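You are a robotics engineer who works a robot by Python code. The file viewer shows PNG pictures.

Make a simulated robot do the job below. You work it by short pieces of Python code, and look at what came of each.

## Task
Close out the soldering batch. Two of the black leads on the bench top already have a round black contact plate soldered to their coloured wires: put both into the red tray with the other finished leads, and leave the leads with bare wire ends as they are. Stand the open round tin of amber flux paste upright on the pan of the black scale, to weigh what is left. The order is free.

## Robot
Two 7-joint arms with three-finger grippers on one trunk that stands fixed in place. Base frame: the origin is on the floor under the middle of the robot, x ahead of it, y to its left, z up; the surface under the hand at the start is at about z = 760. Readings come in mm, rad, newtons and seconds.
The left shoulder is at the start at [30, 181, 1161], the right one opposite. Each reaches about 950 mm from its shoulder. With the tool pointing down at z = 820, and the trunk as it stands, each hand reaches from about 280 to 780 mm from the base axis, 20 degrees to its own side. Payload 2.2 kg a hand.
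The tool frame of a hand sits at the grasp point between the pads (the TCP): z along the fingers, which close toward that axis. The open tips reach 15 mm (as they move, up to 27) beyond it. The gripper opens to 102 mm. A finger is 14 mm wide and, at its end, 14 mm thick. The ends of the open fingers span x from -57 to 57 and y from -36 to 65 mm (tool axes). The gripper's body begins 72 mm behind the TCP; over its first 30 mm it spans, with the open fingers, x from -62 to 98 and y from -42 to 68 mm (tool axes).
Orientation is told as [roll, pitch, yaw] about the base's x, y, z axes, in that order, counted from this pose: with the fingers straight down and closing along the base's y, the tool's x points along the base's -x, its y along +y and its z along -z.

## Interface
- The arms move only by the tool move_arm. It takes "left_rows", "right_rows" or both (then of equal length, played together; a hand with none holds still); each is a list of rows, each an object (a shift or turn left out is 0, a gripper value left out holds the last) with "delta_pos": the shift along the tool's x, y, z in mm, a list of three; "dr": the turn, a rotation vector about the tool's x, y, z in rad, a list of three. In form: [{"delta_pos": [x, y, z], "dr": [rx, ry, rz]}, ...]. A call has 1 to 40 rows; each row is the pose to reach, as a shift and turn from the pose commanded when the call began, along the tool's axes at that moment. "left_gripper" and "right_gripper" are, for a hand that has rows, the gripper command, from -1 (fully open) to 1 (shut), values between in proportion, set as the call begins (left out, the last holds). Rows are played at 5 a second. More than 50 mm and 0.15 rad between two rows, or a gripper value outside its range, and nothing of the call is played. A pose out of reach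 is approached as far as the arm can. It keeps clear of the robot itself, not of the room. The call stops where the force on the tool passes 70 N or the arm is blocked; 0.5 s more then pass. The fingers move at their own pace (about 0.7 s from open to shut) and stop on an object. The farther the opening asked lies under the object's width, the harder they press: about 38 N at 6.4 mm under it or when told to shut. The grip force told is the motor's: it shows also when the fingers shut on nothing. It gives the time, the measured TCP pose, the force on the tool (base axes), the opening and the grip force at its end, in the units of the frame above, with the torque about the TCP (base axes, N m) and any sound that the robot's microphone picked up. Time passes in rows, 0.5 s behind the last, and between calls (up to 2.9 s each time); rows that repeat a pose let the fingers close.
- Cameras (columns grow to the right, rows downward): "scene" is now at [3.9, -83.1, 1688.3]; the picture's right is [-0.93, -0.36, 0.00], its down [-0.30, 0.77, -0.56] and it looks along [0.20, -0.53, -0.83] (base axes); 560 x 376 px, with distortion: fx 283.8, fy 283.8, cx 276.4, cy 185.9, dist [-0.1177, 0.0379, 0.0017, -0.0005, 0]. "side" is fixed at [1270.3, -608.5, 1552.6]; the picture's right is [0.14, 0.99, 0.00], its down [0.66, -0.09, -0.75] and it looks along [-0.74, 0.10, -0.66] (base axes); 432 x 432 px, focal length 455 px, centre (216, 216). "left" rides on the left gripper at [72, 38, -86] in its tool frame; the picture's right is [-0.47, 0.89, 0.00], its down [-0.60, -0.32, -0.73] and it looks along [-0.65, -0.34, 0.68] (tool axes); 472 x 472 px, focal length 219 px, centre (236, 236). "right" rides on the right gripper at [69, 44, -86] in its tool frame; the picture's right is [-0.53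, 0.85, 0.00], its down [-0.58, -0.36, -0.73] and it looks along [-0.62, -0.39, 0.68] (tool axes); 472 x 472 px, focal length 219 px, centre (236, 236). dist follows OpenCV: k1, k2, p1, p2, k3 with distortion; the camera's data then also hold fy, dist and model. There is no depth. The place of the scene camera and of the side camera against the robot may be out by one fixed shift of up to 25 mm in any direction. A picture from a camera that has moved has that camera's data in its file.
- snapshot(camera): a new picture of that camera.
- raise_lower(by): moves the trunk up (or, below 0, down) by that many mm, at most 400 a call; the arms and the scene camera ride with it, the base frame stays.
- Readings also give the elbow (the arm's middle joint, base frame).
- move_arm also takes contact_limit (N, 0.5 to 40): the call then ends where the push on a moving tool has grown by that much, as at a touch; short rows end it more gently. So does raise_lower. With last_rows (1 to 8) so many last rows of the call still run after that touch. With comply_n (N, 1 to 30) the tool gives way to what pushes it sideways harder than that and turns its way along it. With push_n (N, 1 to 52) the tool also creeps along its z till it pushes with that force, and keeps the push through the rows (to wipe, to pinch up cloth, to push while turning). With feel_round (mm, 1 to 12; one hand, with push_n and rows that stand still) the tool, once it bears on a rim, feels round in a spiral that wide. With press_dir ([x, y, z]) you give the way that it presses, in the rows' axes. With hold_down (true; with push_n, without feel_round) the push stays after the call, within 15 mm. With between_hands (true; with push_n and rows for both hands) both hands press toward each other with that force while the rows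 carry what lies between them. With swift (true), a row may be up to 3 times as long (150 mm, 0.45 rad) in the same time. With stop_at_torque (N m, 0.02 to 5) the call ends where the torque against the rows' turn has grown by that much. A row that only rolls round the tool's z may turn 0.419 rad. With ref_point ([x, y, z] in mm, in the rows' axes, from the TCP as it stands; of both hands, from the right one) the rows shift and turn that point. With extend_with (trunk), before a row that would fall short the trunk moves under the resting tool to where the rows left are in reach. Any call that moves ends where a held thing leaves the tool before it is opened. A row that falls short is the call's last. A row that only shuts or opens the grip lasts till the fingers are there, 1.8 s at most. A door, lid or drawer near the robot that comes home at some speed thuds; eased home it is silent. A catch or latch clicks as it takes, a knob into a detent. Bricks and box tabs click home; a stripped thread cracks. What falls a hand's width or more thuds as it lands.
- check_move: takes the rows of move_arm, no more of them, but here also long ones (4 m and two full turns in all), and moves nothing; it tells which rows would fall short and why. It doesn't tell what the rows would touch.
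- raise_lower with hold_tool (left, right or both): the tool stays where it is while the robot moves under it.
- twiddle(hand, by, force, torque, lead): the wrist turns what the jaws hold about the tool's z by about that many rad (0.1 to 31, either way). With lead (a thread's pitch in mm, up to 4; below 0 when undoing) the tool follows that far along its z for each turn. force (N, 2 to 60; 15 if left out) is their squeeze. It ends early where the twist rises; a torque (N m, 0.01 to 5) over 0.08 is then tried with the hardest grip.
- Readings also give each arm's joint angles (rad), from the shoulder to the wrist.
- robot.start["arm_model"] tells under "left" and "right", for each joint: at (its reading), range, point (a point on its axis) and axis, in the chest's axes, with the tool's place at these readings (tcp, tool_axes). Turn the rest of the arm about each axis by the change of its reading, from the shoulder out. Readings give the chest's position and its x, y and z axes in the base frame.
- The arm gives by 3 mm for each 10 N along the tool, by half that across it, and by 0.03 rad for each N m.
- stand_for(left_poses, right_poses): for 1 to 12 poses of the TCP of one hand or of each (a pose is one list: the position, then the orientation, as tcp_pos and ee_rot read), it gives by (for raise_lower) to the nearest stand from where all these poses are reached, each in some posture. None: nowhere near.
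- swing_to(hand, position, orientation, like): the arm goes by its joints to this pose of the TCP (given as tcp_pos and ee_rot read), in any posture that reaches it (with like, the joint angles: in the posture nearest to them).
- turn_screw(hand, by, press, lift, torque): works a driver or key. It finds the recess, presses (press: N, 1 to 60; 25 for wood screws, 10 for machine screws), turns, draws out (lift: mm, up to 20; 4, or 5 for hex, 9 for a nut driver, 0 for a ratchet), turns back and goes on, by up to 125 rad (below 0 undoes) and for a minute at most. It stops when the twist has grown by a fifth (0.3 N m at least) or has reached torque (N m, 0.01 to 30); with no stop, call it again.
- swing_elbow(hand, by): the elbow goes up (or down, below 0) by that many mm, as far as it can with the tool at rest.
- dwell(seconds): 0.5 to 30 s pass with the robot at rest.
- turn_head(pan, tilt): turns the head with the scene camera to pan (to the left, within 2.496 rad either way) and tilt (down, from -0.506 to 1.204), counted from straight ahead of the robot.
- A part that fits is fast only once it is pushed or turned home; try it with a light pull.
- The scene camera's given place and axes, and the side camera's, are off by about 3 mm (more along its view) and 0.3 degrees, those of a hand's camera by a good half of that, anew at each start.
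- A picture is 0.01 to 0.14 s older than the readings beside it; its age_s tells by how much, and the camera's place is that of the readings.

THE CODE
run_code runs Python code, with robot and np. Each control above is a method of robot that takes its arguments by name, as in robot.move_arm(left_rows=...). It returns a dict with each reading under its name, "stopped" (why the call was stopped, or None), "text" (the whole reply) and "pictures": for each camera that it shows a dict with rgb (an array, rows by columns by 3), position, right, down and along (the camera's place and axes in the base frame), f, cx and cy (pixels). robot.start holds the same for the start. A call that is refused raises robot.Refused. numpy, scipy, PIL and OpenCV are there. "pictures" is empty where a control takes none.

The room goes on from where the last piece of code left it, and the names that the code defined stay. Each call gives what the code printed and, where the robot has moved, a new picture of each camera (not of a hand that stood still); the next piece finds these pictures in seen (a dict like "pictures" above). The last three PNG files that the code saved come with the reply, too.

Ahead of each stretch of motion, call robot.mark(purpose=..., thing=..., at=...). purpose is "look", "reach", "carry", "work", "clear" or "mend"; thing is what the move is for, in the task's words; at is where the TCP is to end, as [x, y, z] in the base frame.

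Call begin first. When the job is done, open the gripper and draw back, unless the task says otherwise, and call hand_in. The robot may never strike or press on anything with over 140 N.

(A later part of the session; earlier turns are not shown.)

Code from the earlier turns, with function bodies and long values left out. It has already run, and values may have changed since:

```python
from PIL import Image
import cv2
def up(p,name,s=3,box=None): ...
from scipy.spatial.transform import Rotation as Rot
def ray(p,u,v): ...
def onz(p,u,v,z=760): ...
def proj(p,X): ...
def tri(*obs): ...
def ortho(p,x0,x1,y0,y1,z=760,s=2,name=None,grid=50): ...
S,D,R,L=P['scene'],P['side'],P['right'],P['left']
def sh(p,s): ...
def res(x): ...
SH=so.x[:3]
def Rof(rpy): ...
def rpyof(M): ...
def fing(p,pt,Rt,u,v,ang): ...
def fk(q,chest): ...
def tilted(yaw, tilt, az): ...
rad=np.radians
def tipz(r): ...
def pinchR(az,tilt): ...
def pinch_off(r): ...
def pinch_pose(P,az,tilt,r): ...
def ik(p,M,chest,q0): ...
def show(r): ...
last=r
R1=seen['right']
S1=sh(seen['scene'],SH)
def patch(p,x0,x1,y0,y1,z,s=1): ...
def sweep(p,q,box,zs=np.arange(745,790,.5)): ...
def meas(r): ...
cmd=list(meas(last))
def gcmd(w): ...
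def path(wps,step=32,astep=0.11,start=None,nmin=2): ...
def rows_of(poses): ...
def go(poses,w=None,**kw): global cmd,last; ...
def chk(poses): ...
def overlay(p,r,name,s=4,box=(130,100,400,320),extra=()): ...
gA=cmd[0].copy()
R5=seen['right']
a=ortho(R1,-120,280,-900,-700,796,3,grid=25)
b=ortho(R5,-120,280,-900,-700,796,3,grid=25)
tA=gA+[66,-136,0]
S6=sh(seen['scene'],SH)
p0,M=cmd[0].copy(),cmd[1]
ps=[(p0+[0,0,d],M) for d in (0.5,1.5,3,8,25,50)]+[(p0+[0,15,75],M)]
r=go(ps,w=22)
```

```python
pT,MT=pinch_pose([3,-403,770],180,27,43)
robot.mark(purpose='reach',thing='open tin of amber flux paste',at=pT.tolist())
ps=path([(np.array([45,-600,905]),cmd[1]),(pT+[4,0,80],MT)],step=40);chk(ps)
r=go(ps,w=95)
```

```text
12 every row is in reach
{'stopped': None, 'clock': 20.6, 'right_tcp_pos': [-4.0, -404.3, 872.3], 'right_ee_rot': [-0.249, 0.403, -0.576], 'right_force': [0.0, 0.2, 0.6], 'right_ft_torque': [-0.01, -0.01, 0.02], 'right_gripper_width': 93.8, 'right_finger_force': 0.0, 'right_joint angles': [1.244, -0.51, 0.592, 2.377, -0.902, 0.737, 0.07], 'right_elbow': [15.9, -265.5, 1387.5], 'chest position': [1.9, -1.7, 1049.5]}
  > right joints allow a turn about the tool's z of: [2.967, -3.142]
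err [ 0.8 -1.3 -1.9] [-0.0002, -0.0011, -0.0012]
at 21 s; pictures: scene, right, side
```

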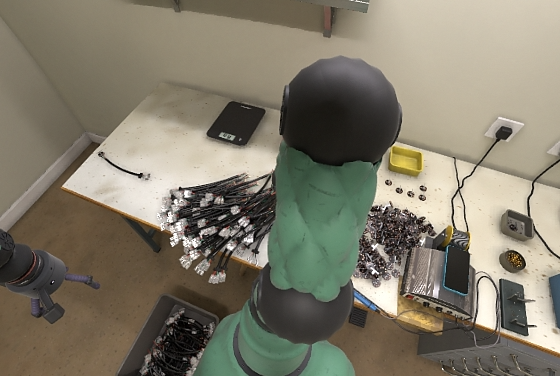

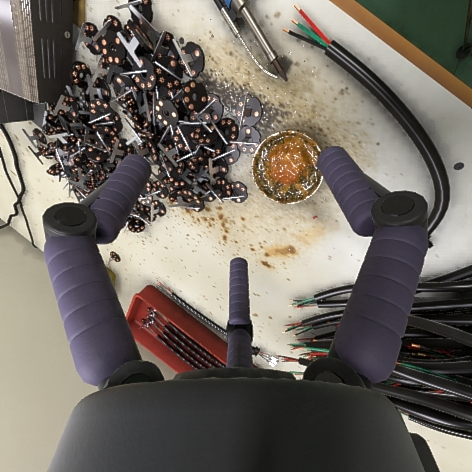

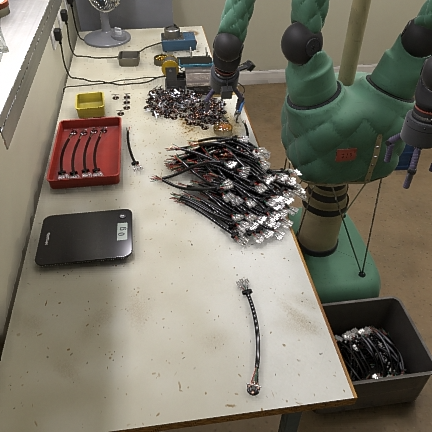

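```python
R7=seen['right'];D7=sh(seen['side'],SH)
up(R7,'a.png',7,(200,90,360,240))
ortho(R7,-130,130,-520,-290,778,4,'b.png',grid=25)
ims=[np.asarray(robot.snapshot(camera='side')['pictures']['side']['rgb']).astype(float) for i in range(4)]
D7['rgb']=np.mean(ims,0);up(D7,'c.png',16,(190,105,255,145))
```

```text
at 21 s; pictures: a.png, b.png, c.png
```

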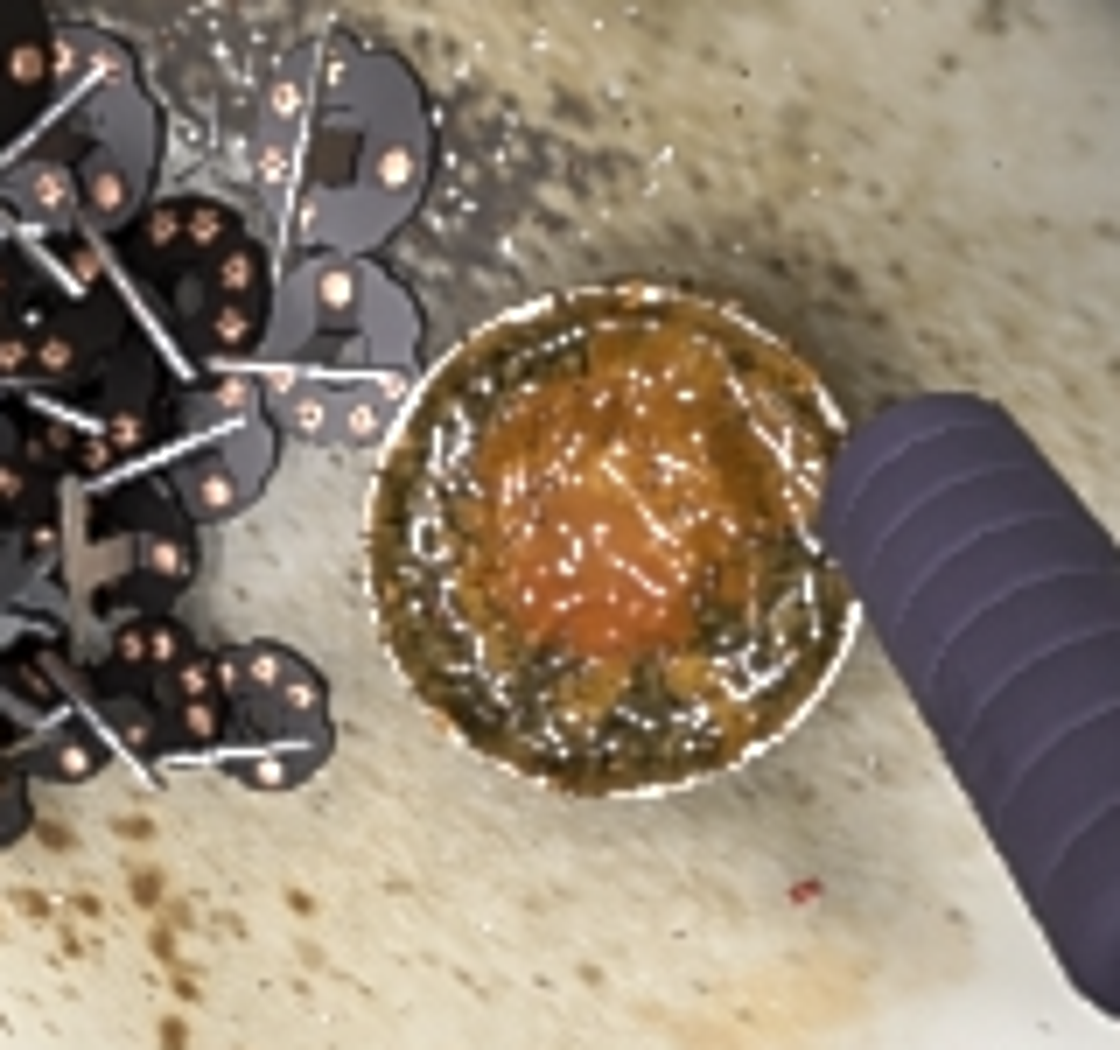

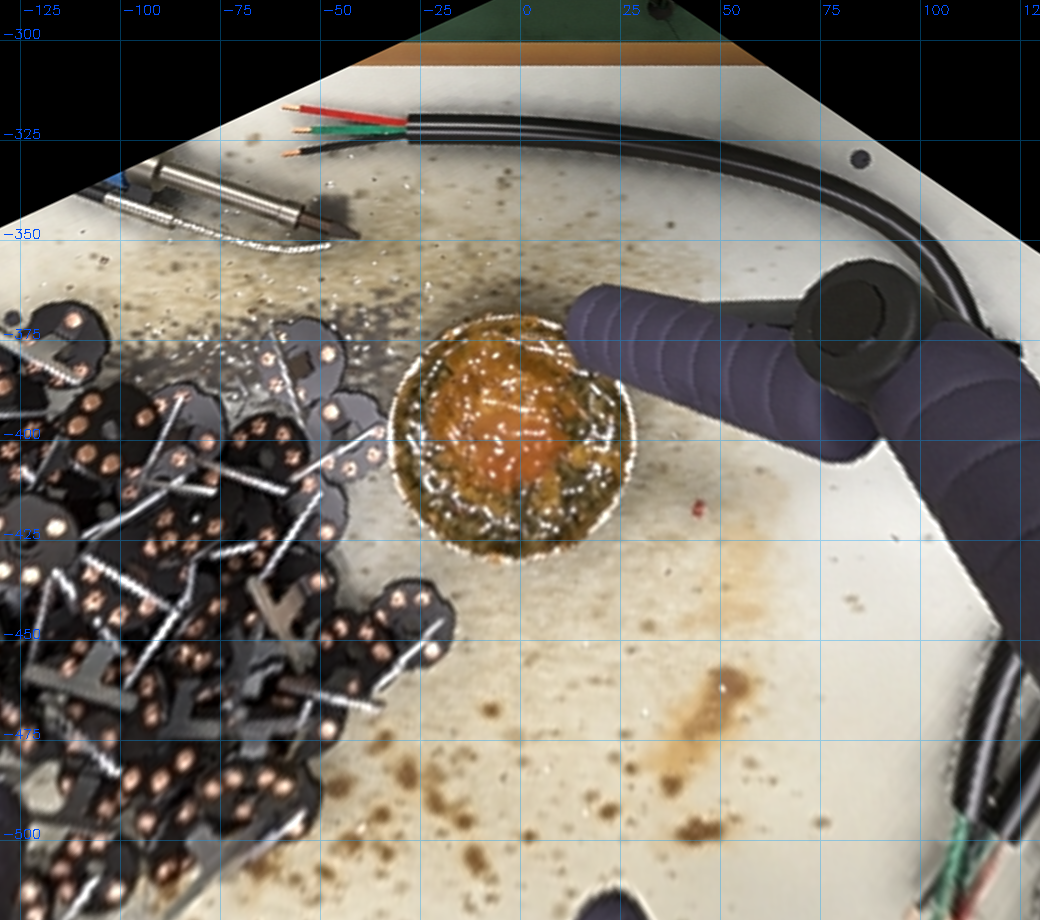

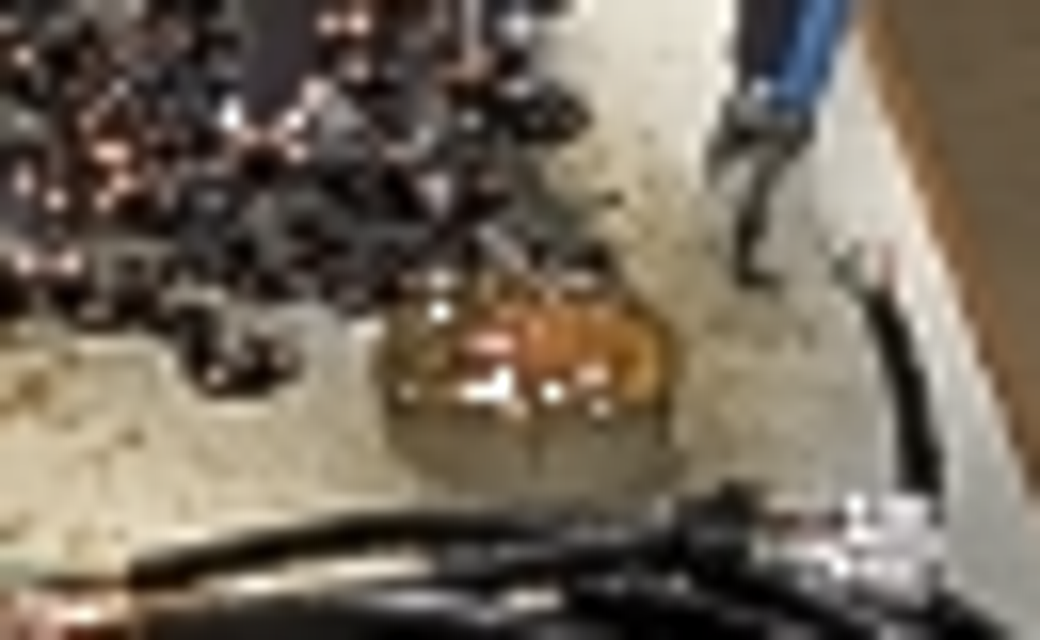

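```python
pT,MT=pinch_pose([-2,-398,775],180,30,42.4)
r=go(path([(pT+[0,0,30],MT)],step=22))
```

```text
{'stopped': None, 'clock': 21.8, 'right_tcp_pos': [-11.3, -399.9, 830.1], 'right_ee_rot': [-0.276, 0.444, -0.591], 'right_force': [0.4, 0.2, 0.5], 'right_ft_torque': [-0.01, -0.05, 0.01], 'right_gripper_width': 93.8, 'right_finger_force': 0.1, 'right_joint angles': [1.251, -0.442, 0.763, 2.292, -1.077, 0.695, 0.283], 'right_elbow': [34.6, -306.9, 1358.8], 'chest position': [1.9, -1.8, 1049.5]}
  > right joints allow a turn about the tool's z of: [2.618, -3.491]
err [ 0.8 -1.9  0.3] [0.0016, -0.0057, -0.0052]
at 22 s; pictures: scene, right, side
```

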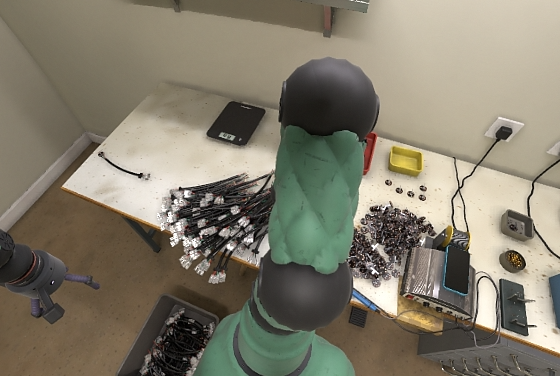

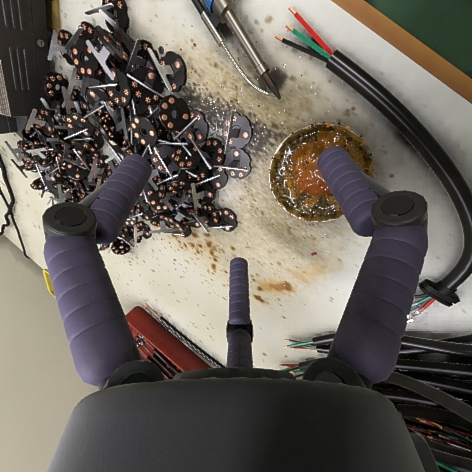

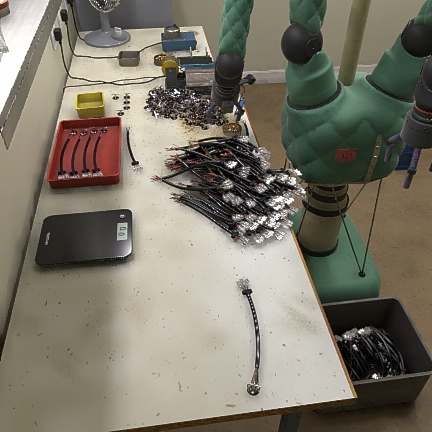

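```python
R8=seen['right'];D8=sh(seen['side'],SH)
print(last['text'])
ortho(R8,-130,130,-520,-290,782,4,'b.png',grid=25)
up(D8,'c.png',12,(190,85,270,145))
overlay(R8,last,'a.png',s=4,box=(100,20,472,320))
```

```text
clock: 21.8
left_tcp_pos: [492.2, -45.3, 931.3]
left_ee_rot: [0.002, 0.001, 0.0]
left_force: [0.3, 0.0, -0.5]
left_ft_torque: [0.0, -0.02, -0.03]
left_gripper_width: 100.2
left_finger_force: 0.0
left_joint angles: [-0.497, 0.63, 0.131, 1.656, -0.384, 0.935, 0.759]
left_elbow: [262.7, 153.5, 1338.7]
right_tcp_pos: [-11.3, -399.9, 830.1]
right_ee_rot: [-0.276, 0.444, -0.591]
right_force: [0.4, 0.2, 0.5]
right_ft_torque: [-0.01, -0.05, 0.01]
right_gripper_width: 93.8
right_finger_force: 0.1
right_joint angles: [1.251, -0.442, 0.763, 2.292, -1.077, 0.695, 0.283]
right_elbow: [34.6, -306.9, 1358.8]
right joints allow a turn about the tool's z of: [2.618, -3.491]
trunk travel left (down, up): [-135.0, 405.0]
chest position: [1.9, -1.8, 1049.5]
chest axes: [[1.0, 0.0, -0.0019], [0.0, 1.0, 0.0013], [0.0019, -0.0013, 1.0]]
head pan, tilt: [-1.203, 0.97]
-30 tip centre [ -67.  -399.6  841.3]
90 tip centre [   3.5 -353.2  801.4]
210 tip centre [   3.1 -446.6  801.2]
at 22 s; pictures: b.png, c.png, a.png
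```

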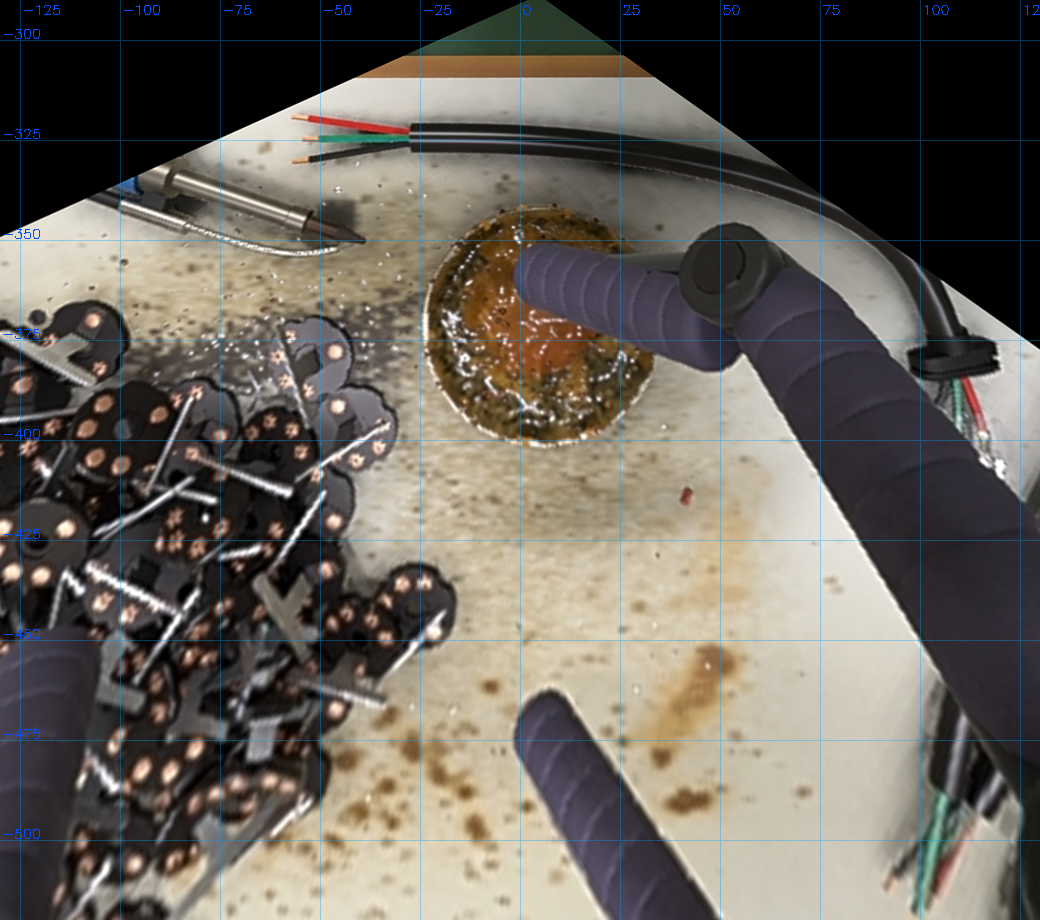

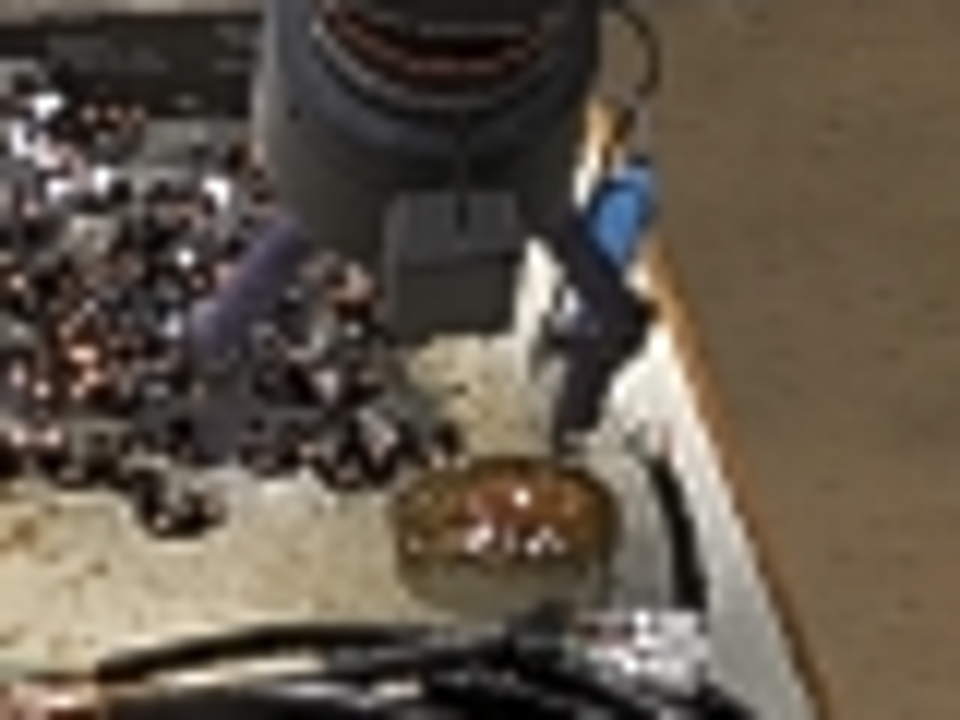

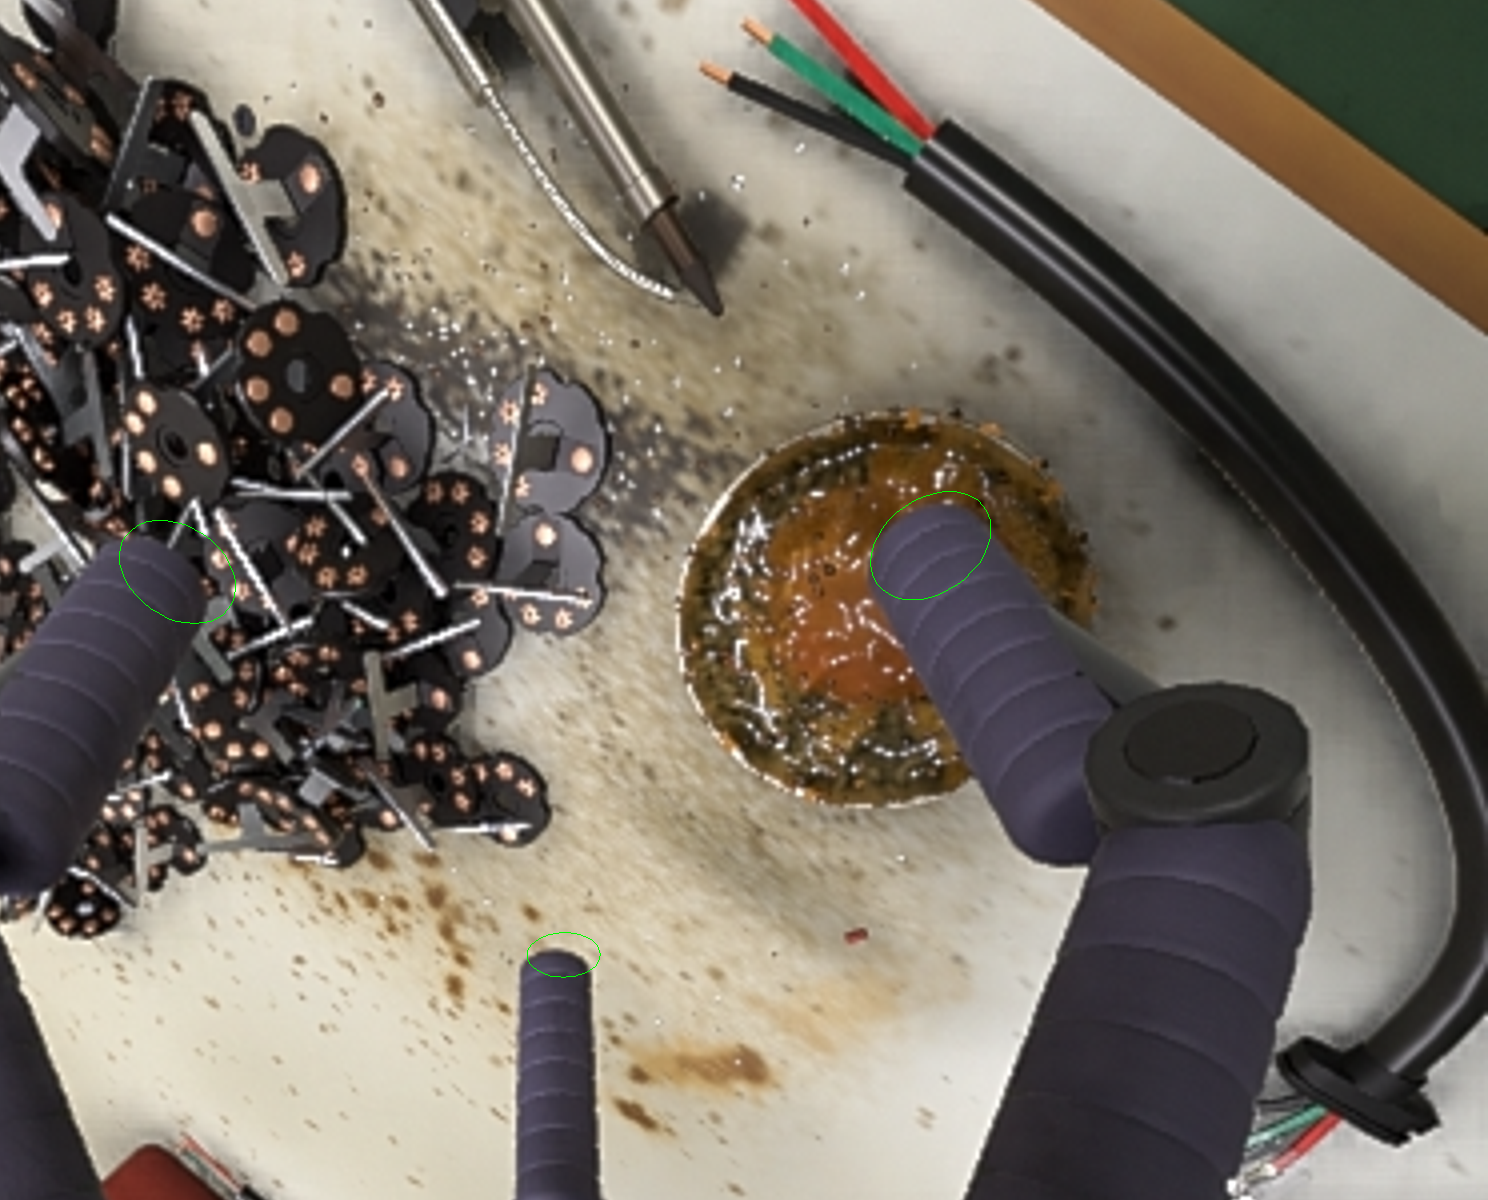

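```python
R9=robot.snapshot(camera='right')['pictures']['right']
print(np.abs(R9['rgb'].astype(float)-R8['rgb'])[110:230,260:380].mean(),np.abs(R9['rgb'].astype(float)-R8['rgb'])[50:200,80:220].mean())
for nm,b in dict(lead=(-30,50,-335,-316),wires=(-62,-28,-335,-314),iron=(-85,-38,-356,-335),table=(25,70,-505,-440),heap=(-65,-32,-420,-385),heap2=(-80,-50,-425,-395)).items(): print(nm,sweep(R7,R8,b,np.arange(745,810,.5)))
im=ortho(R9,-70,80,-430,-300,782,7,grid=10)
cv2.circle(im,(int((6.3+70)*7),int((371.5-300)*7)),30*7,(0,255,0),1);Image.fromarray(im).save('a.png')
ortho(R9,-70,80,-430,-300,767,7,'b.png',grid=10)
for az in (180,195,205,212):
    p,M=pinch_pose([6.3,-371.5,776],az,28,42.2);chk(path([(p+[0,0,26],M),(p,M)]))
```

```text
3.5717824074074076 5.707222222222223
lead (np.float64(784.5), np.float64(0.72))
wires (np.float64(767.0), np.float64(0.68))
iron (np.float64(797.5), np.float64(0.89))
table (np.float64(765.0), np.float64(0.93))
heap (np.float64(789.0), np.float64(0.72))
heap2 (np.float64(795.5), np.float64(0.67))
4 every row is in reach
5 every row is in reach
7 every row is in reach
8 every row is in reach
at 22 s; pictures: scene, side, a.png, b.png
```

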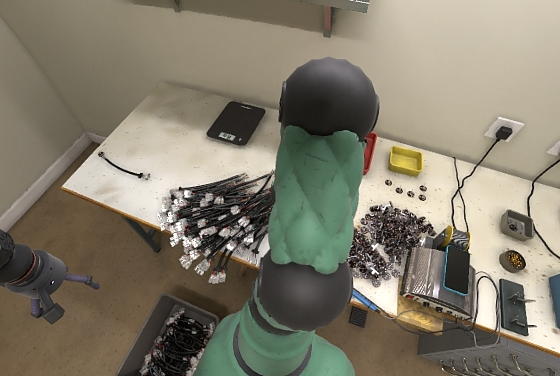

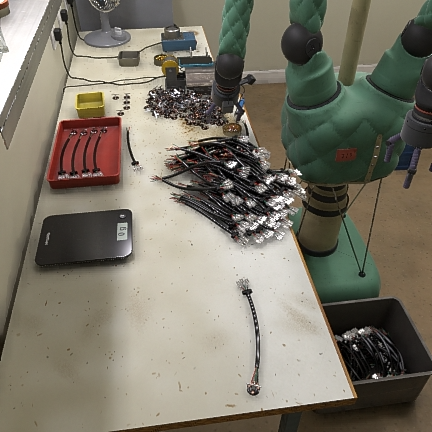

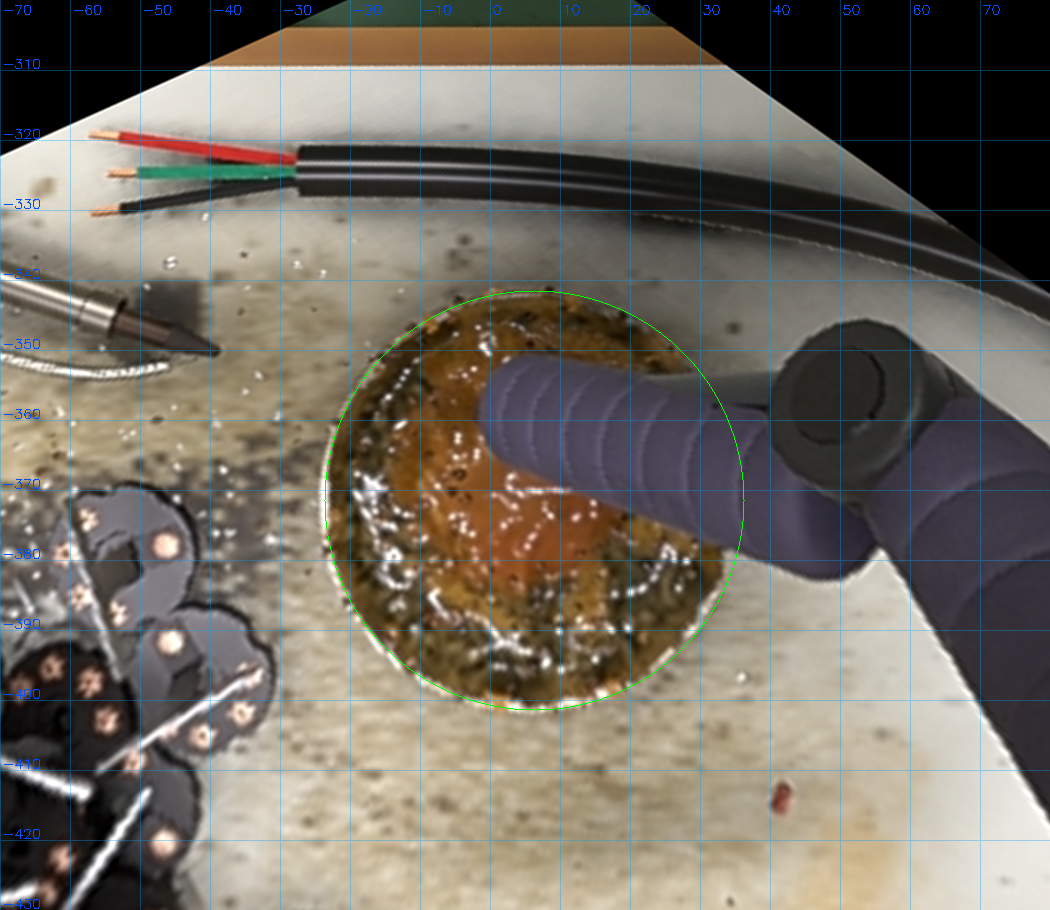

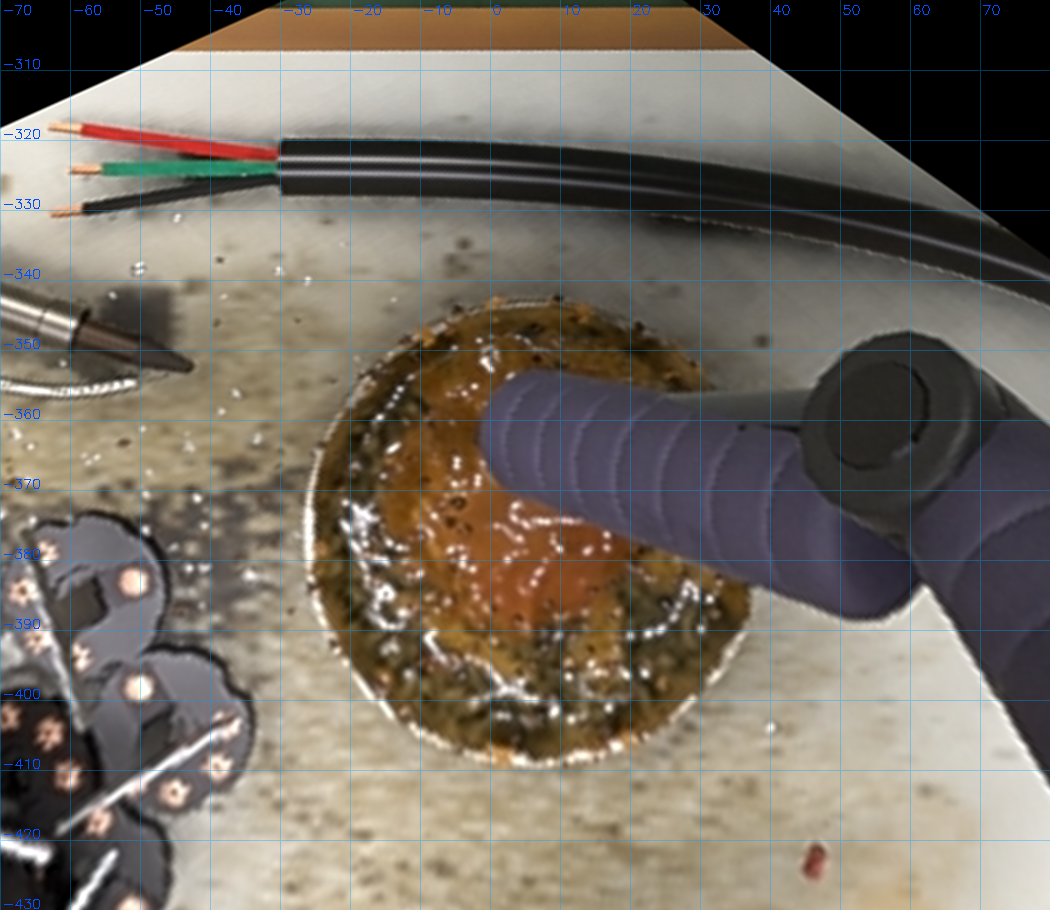

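```python
AZT=210
pT,MT=pinch_pose([6.5,-370.5,776],AZT,30,42.2)
robot.mark(purpose='reach',thing='open tin of amber flux paste',at=pT.tolist())
r=go(path([(pT+[0,0,20],MT)],step=22),w=82)
R10=robot.snapshot(camera='right')['pictures']['right']
overlay(R10,last,'a.png',s=4,box=(100,20,472,320))
im=ortho(R10,-70,80,-430,-300,782,7,grid=10)
cv2.circle(im,(int((6+70)*7),int((371.5-300)*7)),30*7,(0,255,0),1);Image.fromarray(im).save('b.png')
```

```text
{'stopped': None, 'clock': 23.7, 'right_tcp_pos': [-2.4, -376.0, 820.8], 'right_ee_rot': [-0.287, 0.45, -0.07], 'right_force': [-0.1, 0.2, 0.2], 'right_ft_torque': [0.01, 0.0, 0.03], 'right_gripper_width': 81.4, 'right_finger_force': 0.1, 'right_joint angles': [1.131, -0.654, 0.944, 2.426, -1.525, 0.67, 0.335], 'right_elbow': [22.4, -268.6, 1353.4], 'chest position': [1.8, -1.4, 1049.5]}
  > right joints allow a turn about the tool's z of: [0.873, -3.491]
err [-0.2 -0.5 -0. ] [-0.0052, 0.0025, -0.003]
-30 tip centre [ -47.4 -401.8  826.5]
90 tip centre [ -14.3 -335.3  790.3]
210 tip centre [  26.8 -407.   790.6]
at 24 s; pictures: scene, right, side, a.png, b.png
```

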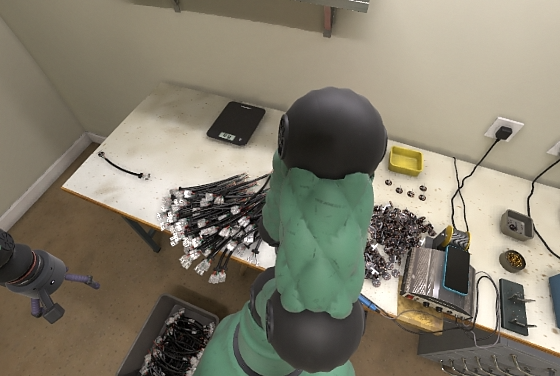

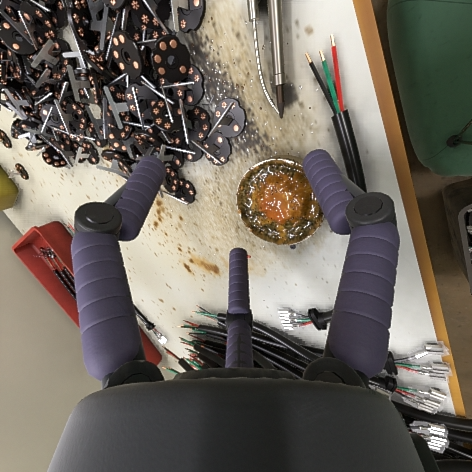

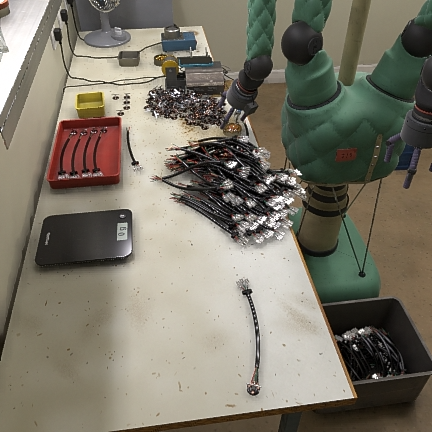

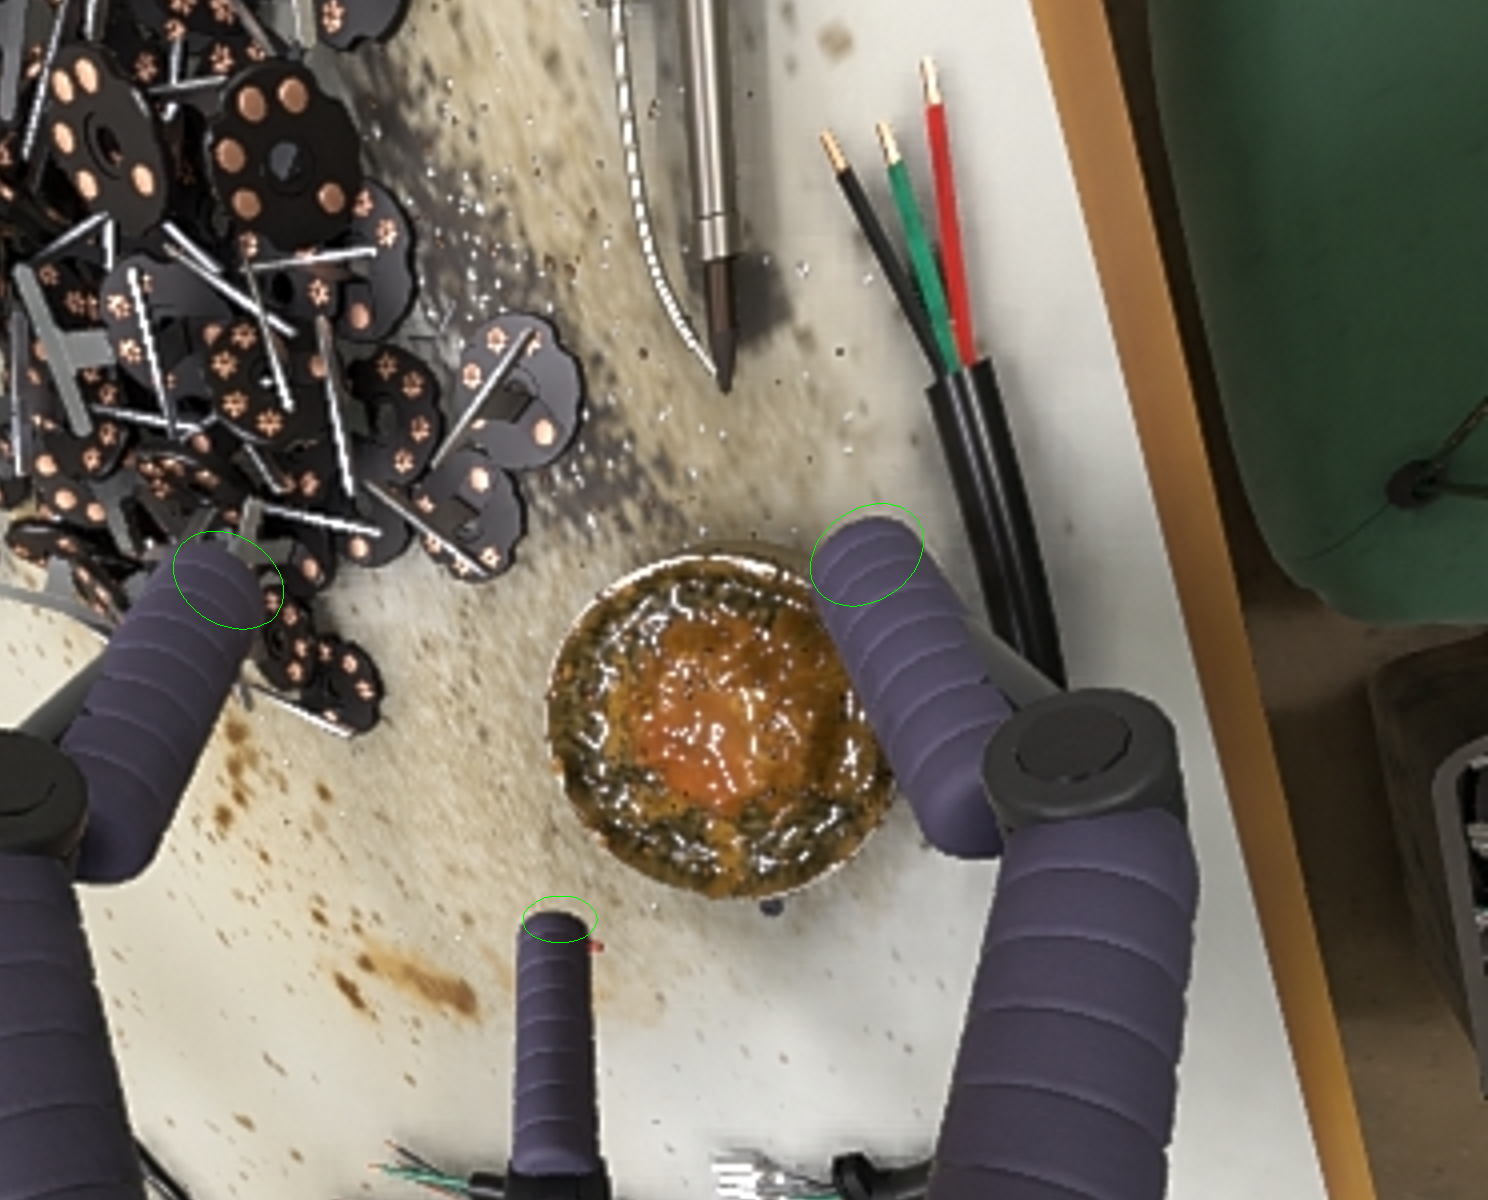

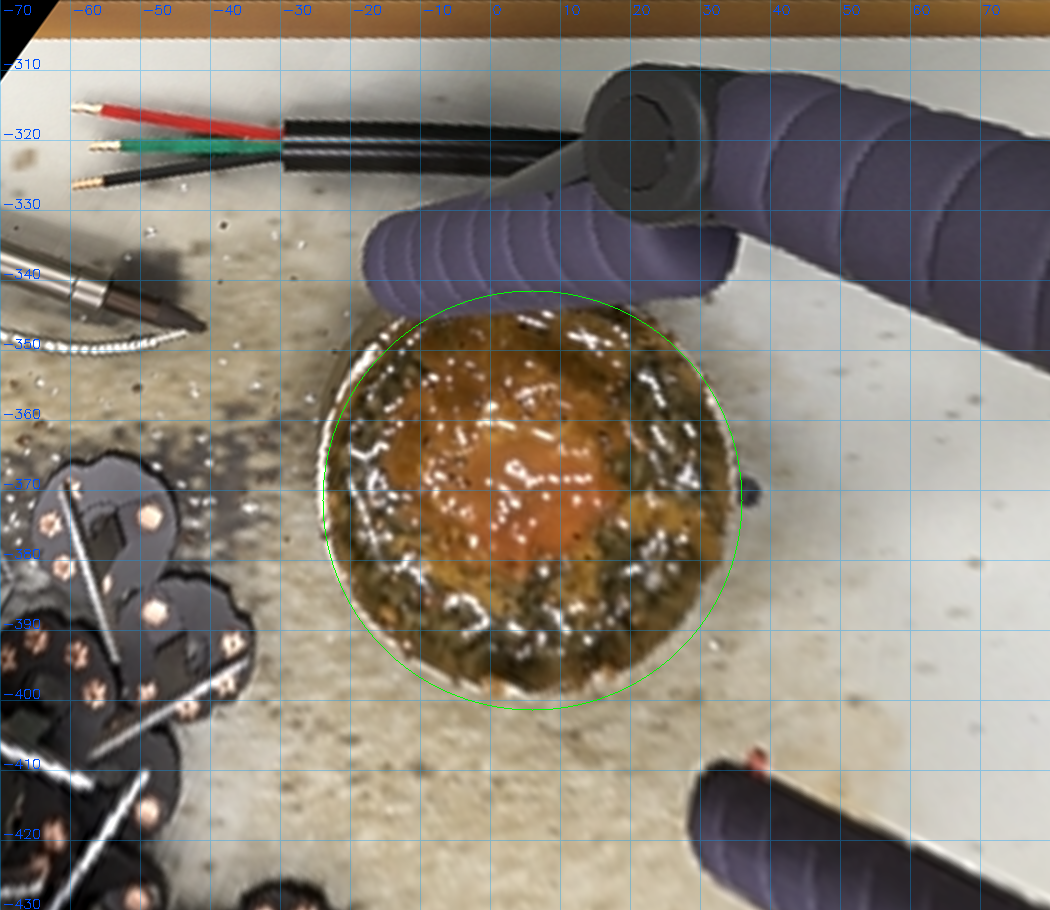

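```python
pT2=pT+[-0.7,1.3,-0.5]
r=go([(pT2+[0,0,d],MT) for d in (16,12,8,4,1.5,0)],contact_limit=3)
if not r['stopped']:
    R11=robot.snapshot(camera='right')['pictures']['right']
    im=ortho(R11,-70,80,-430,-300,782,5,grid=10);Image.fromarray(im).save('a.png')
    r=go([(pT2,MT)],w=64)
    R12=robot.snapshot(camera='right')['pictures']['right']
    im=ortho(R12,-70,80,-430,-300,782,5,grid=10);Image.fromarray(im).save('b.png')
```

```text
{'stopped': None, 'clock': 25.5, 'right_tcp_pos': [-3.9, -375.2, 800.7], 'right_ee_rot': [-0.287, 0.448, -0.07], 'right_force': [-0.7, 0.1, 0.1], 'right_ft_torque': [0.0, 0.01, -0.02], 'right_gripper_width': 81.4, 'right_finger_force': 0.0, 'right_joint angles': [1.152, -0.656, 1.061, 2.356, -1.604, 0.66, 0.41], 'right_elbow': [26.4, -281.8, 1341.5], 'chest position': [1.8, -1.5, 1049.5]}
  > right joints allow a turn about the tool's z of: [0.873, -3.665]
err [-1.  -1.   0.4] [-0.0054, 0.0005, -0.003]
{'stopped': None, 'clock': 27.0, 'right_tcp_pos': [-3.6, -375.3, 800.9], 'right_ee_rot': [-0.284, 0.45, -0.07], 'right_force': [-0.6, 0.5, -0.8], 'right_mean force': [-0.02, -0.09, 0.22], 'right_ft_torque': [0.0, -0.02, 0.04], 'right_gripper_width': 68.8, 'right_finger_force': 37.0, 'right_joint angles': [1.148, -0.653, 1.058, 2.356, -1.599, 0.661, 0.407], 'right_elbow': [29.9, -281.5, 1339.6], 'chest position': [1.9, -1.5, 1049.5]}
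  > right joints allow a turn about the tool's z of: [0.873, -3.665]
err [-0.7 -1.1  0.6] [-0.0025, 0.0023, -0.0043]
at 27 s; pictures: scene, right, side, a.png, b.png
```

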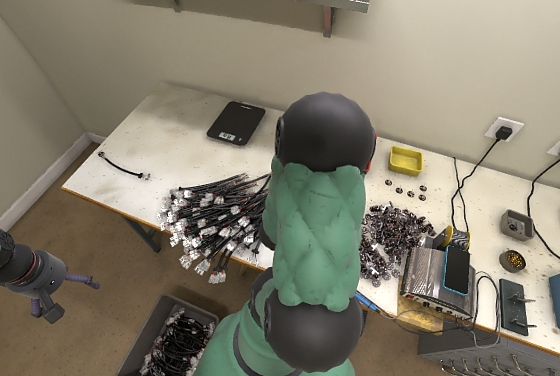

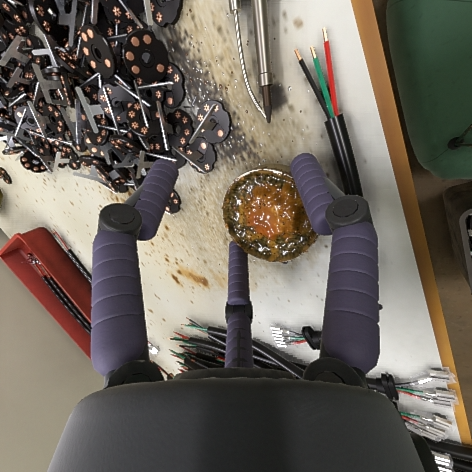

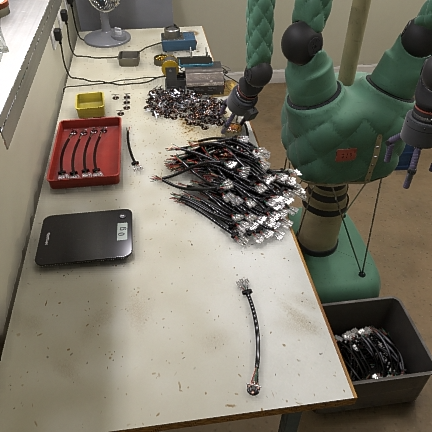

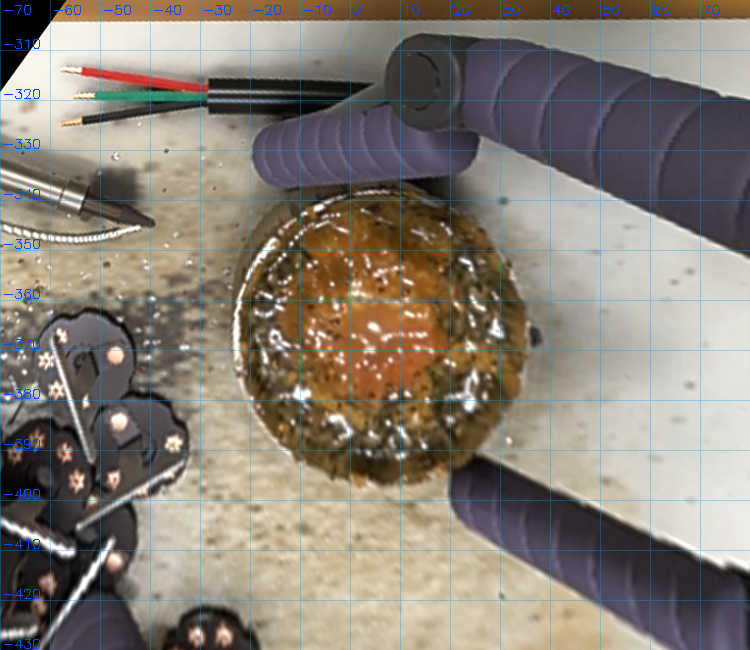

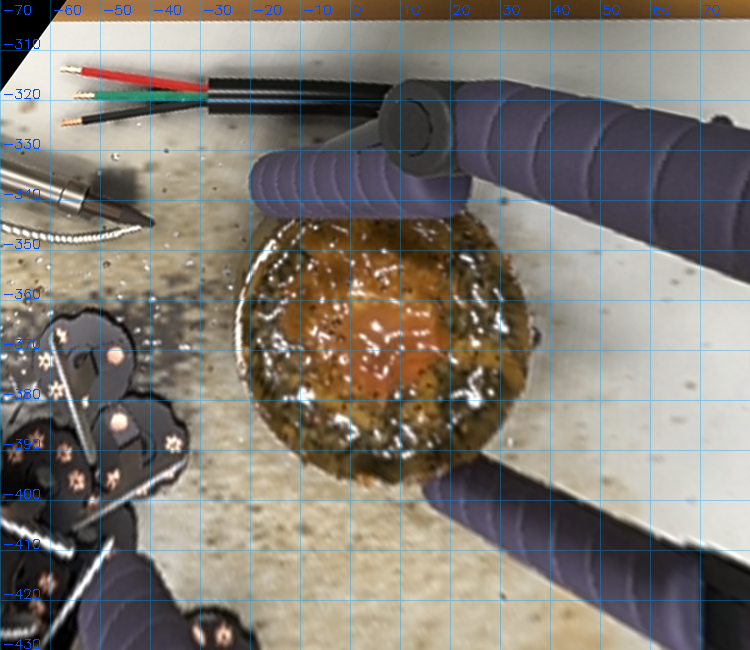

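```python
gT=meas(last);tin_in_tool=gT[1].T@(np.array([6.3,-369,761.5])-gT[0])   # centre of the tin's base
AZS=304
MS=Rot.from_euler('z',rad(AZS-AZT)).as_matrix()@MT
pS=np.array([455,-815,779])-MS@tin_in_tool
print(pS)
robot.mark(purpose='carry',thing='tin of flux paste to the pan of the black scale',at=pS.tolist())
r=go([(pT2+d,MT) for d in ([0,0,3],[0,0,10],[1,-2,20],[2,-6,32])])
R13=robot.snapshot(camera='right')['pictures']['right']
Image.fromarray(np.hstack([cv2.resize(p['rgb'][130:300,190:360],None,fx=4,fy=4,interpolation=cv2.INTER_CUBIC) for p in (R12,R13)])).save('a.png')
def Mz(a): return Rot.from_euler('z',rad(a-AZT)).as_matrix()@MT
psS=path([(np.array([20,-460,890]),Mz(218)),(np.array([200,-660,910]),Mz(258)),(pS+[-25,-18,65],Mz(300)),(pS+[0,0,35],MS)],step=36);chk(psS+[(pS-[0,0,8],MS)])
```

```text
[ 462.1 -824.5  818.4]
{'stopped': None, 'clock': 28.3, 'right_tcp_pos': [0.2, -380.6, 832.2], 'right_ee_rot': [-0.285, 0.45, -0.07], 'right_force': [0.1, 0.9, -0.7], 'right_ft_torque': [-0.01, 0.01, 0.02], 'right_gripper_width': 68.8, 'right_finger_force': 36.8, 'right_joint angles': [1.122, -0.674, 0.895, 2.443, -1.454, 0.677, 0.251], 'right_elbow': [14.7, -261.5, 1363.7], 'chest position': [1.2, -0.5, 1048.1]}
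  > right joints allow a turn about the tool's z of: [0.873, -3.491]
err [ 1.1 -0.4 -0.1] [-0.0034, 0.0024, -0.0039]
23 every row is in reach
at 28 s; pictures: scene, right, side, a.png
```

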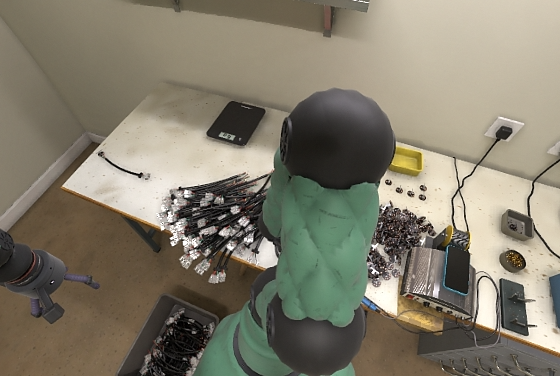

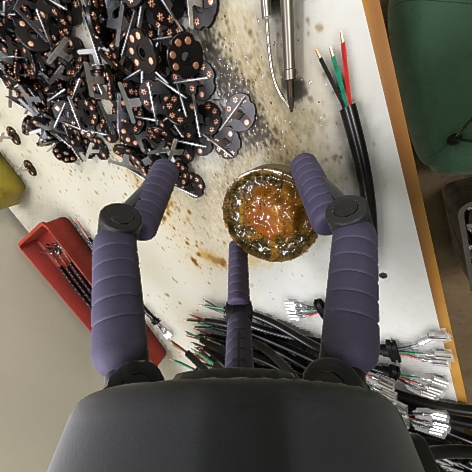

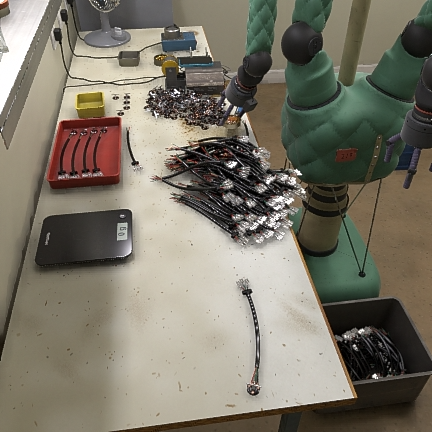

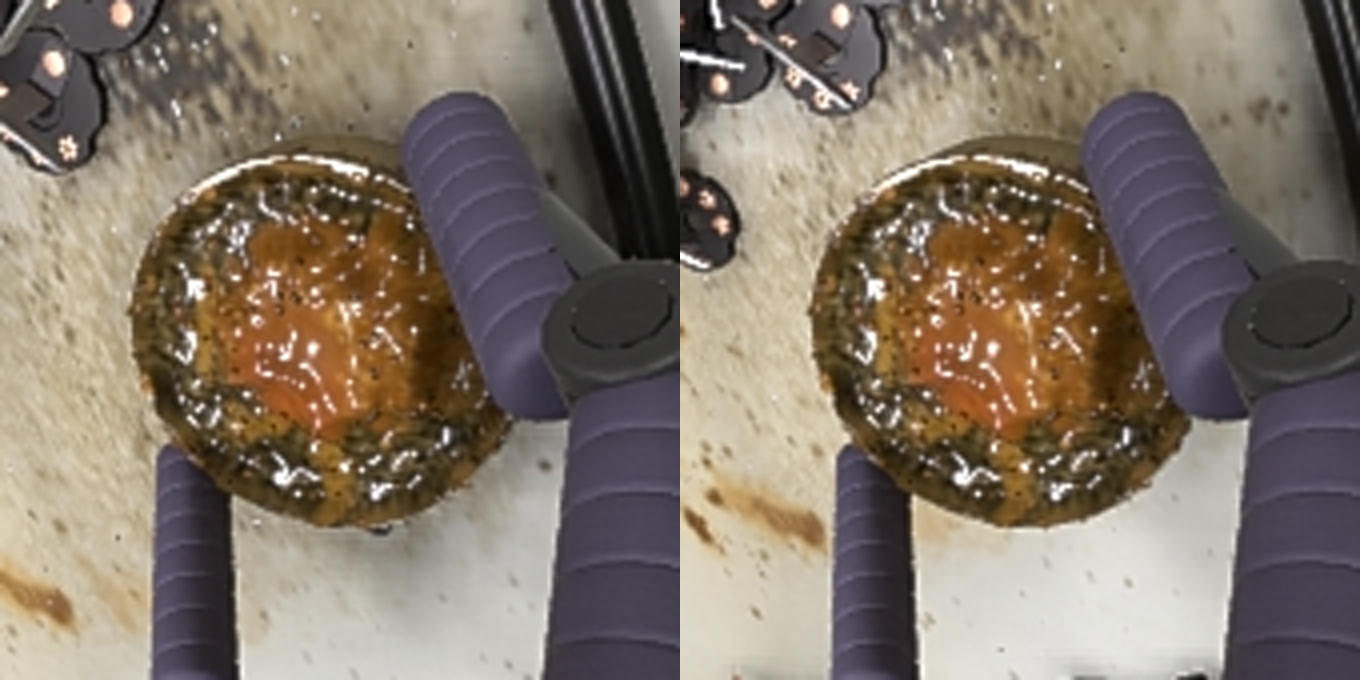

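```python
psS=path([(np.array([15,-460,890]),Mz(216)),(np.array([190,-670,910]),Mz(258)),(pS+[-35,18,62],Mz(298)),(pS+[0,0,32],MS)],step=36);chk(psS)
r=go(psS)
R14=robot.snapshot(camera='right')['pictures']['right'];S14=sh(robot.snapshot(camera='scene')['pictures']['scene'],SH)
ortho(R14,330,590,-950,-670,780,3,'a.png',grid=25);ortho(S1,330,590,-950,-670,780,3,'b.png',grid=25);ortho(R1,330,590,-950,-670,780,3,'c.png',grid=25)
```

```text
21 every row is in reach
{'stopped': None, 'clock': 33.1, 'right_tcp_pos': [461.6, -824.4, 850.5], 'right_ee_rot': [-0.278, 0.446, 1.575], 'right_force': [-0.6, 0.9, -0.2], 'right_ft_torque': [-0.03, -0.06, 0.02], 'right_gripper_width': 68.8, 'right_finger_force': 37.5, 'right_joint angles': [0.951, 0.757, 0.01, 1.07, -0.363, 0.508, -2.402], 'right_elbow': [197.8, -486.0, 1201.6], 'chest position': [4.0, -2.3, 1050.0]}
  > right joints allow a turn about the tool's z of: [5.411, -0.524]
err [-0.5  0.1  0.1] [0.0018, 0.0027, -0.0025]
at 33 s; pictures: scene, right, side, a.png, b.png, c.png
```

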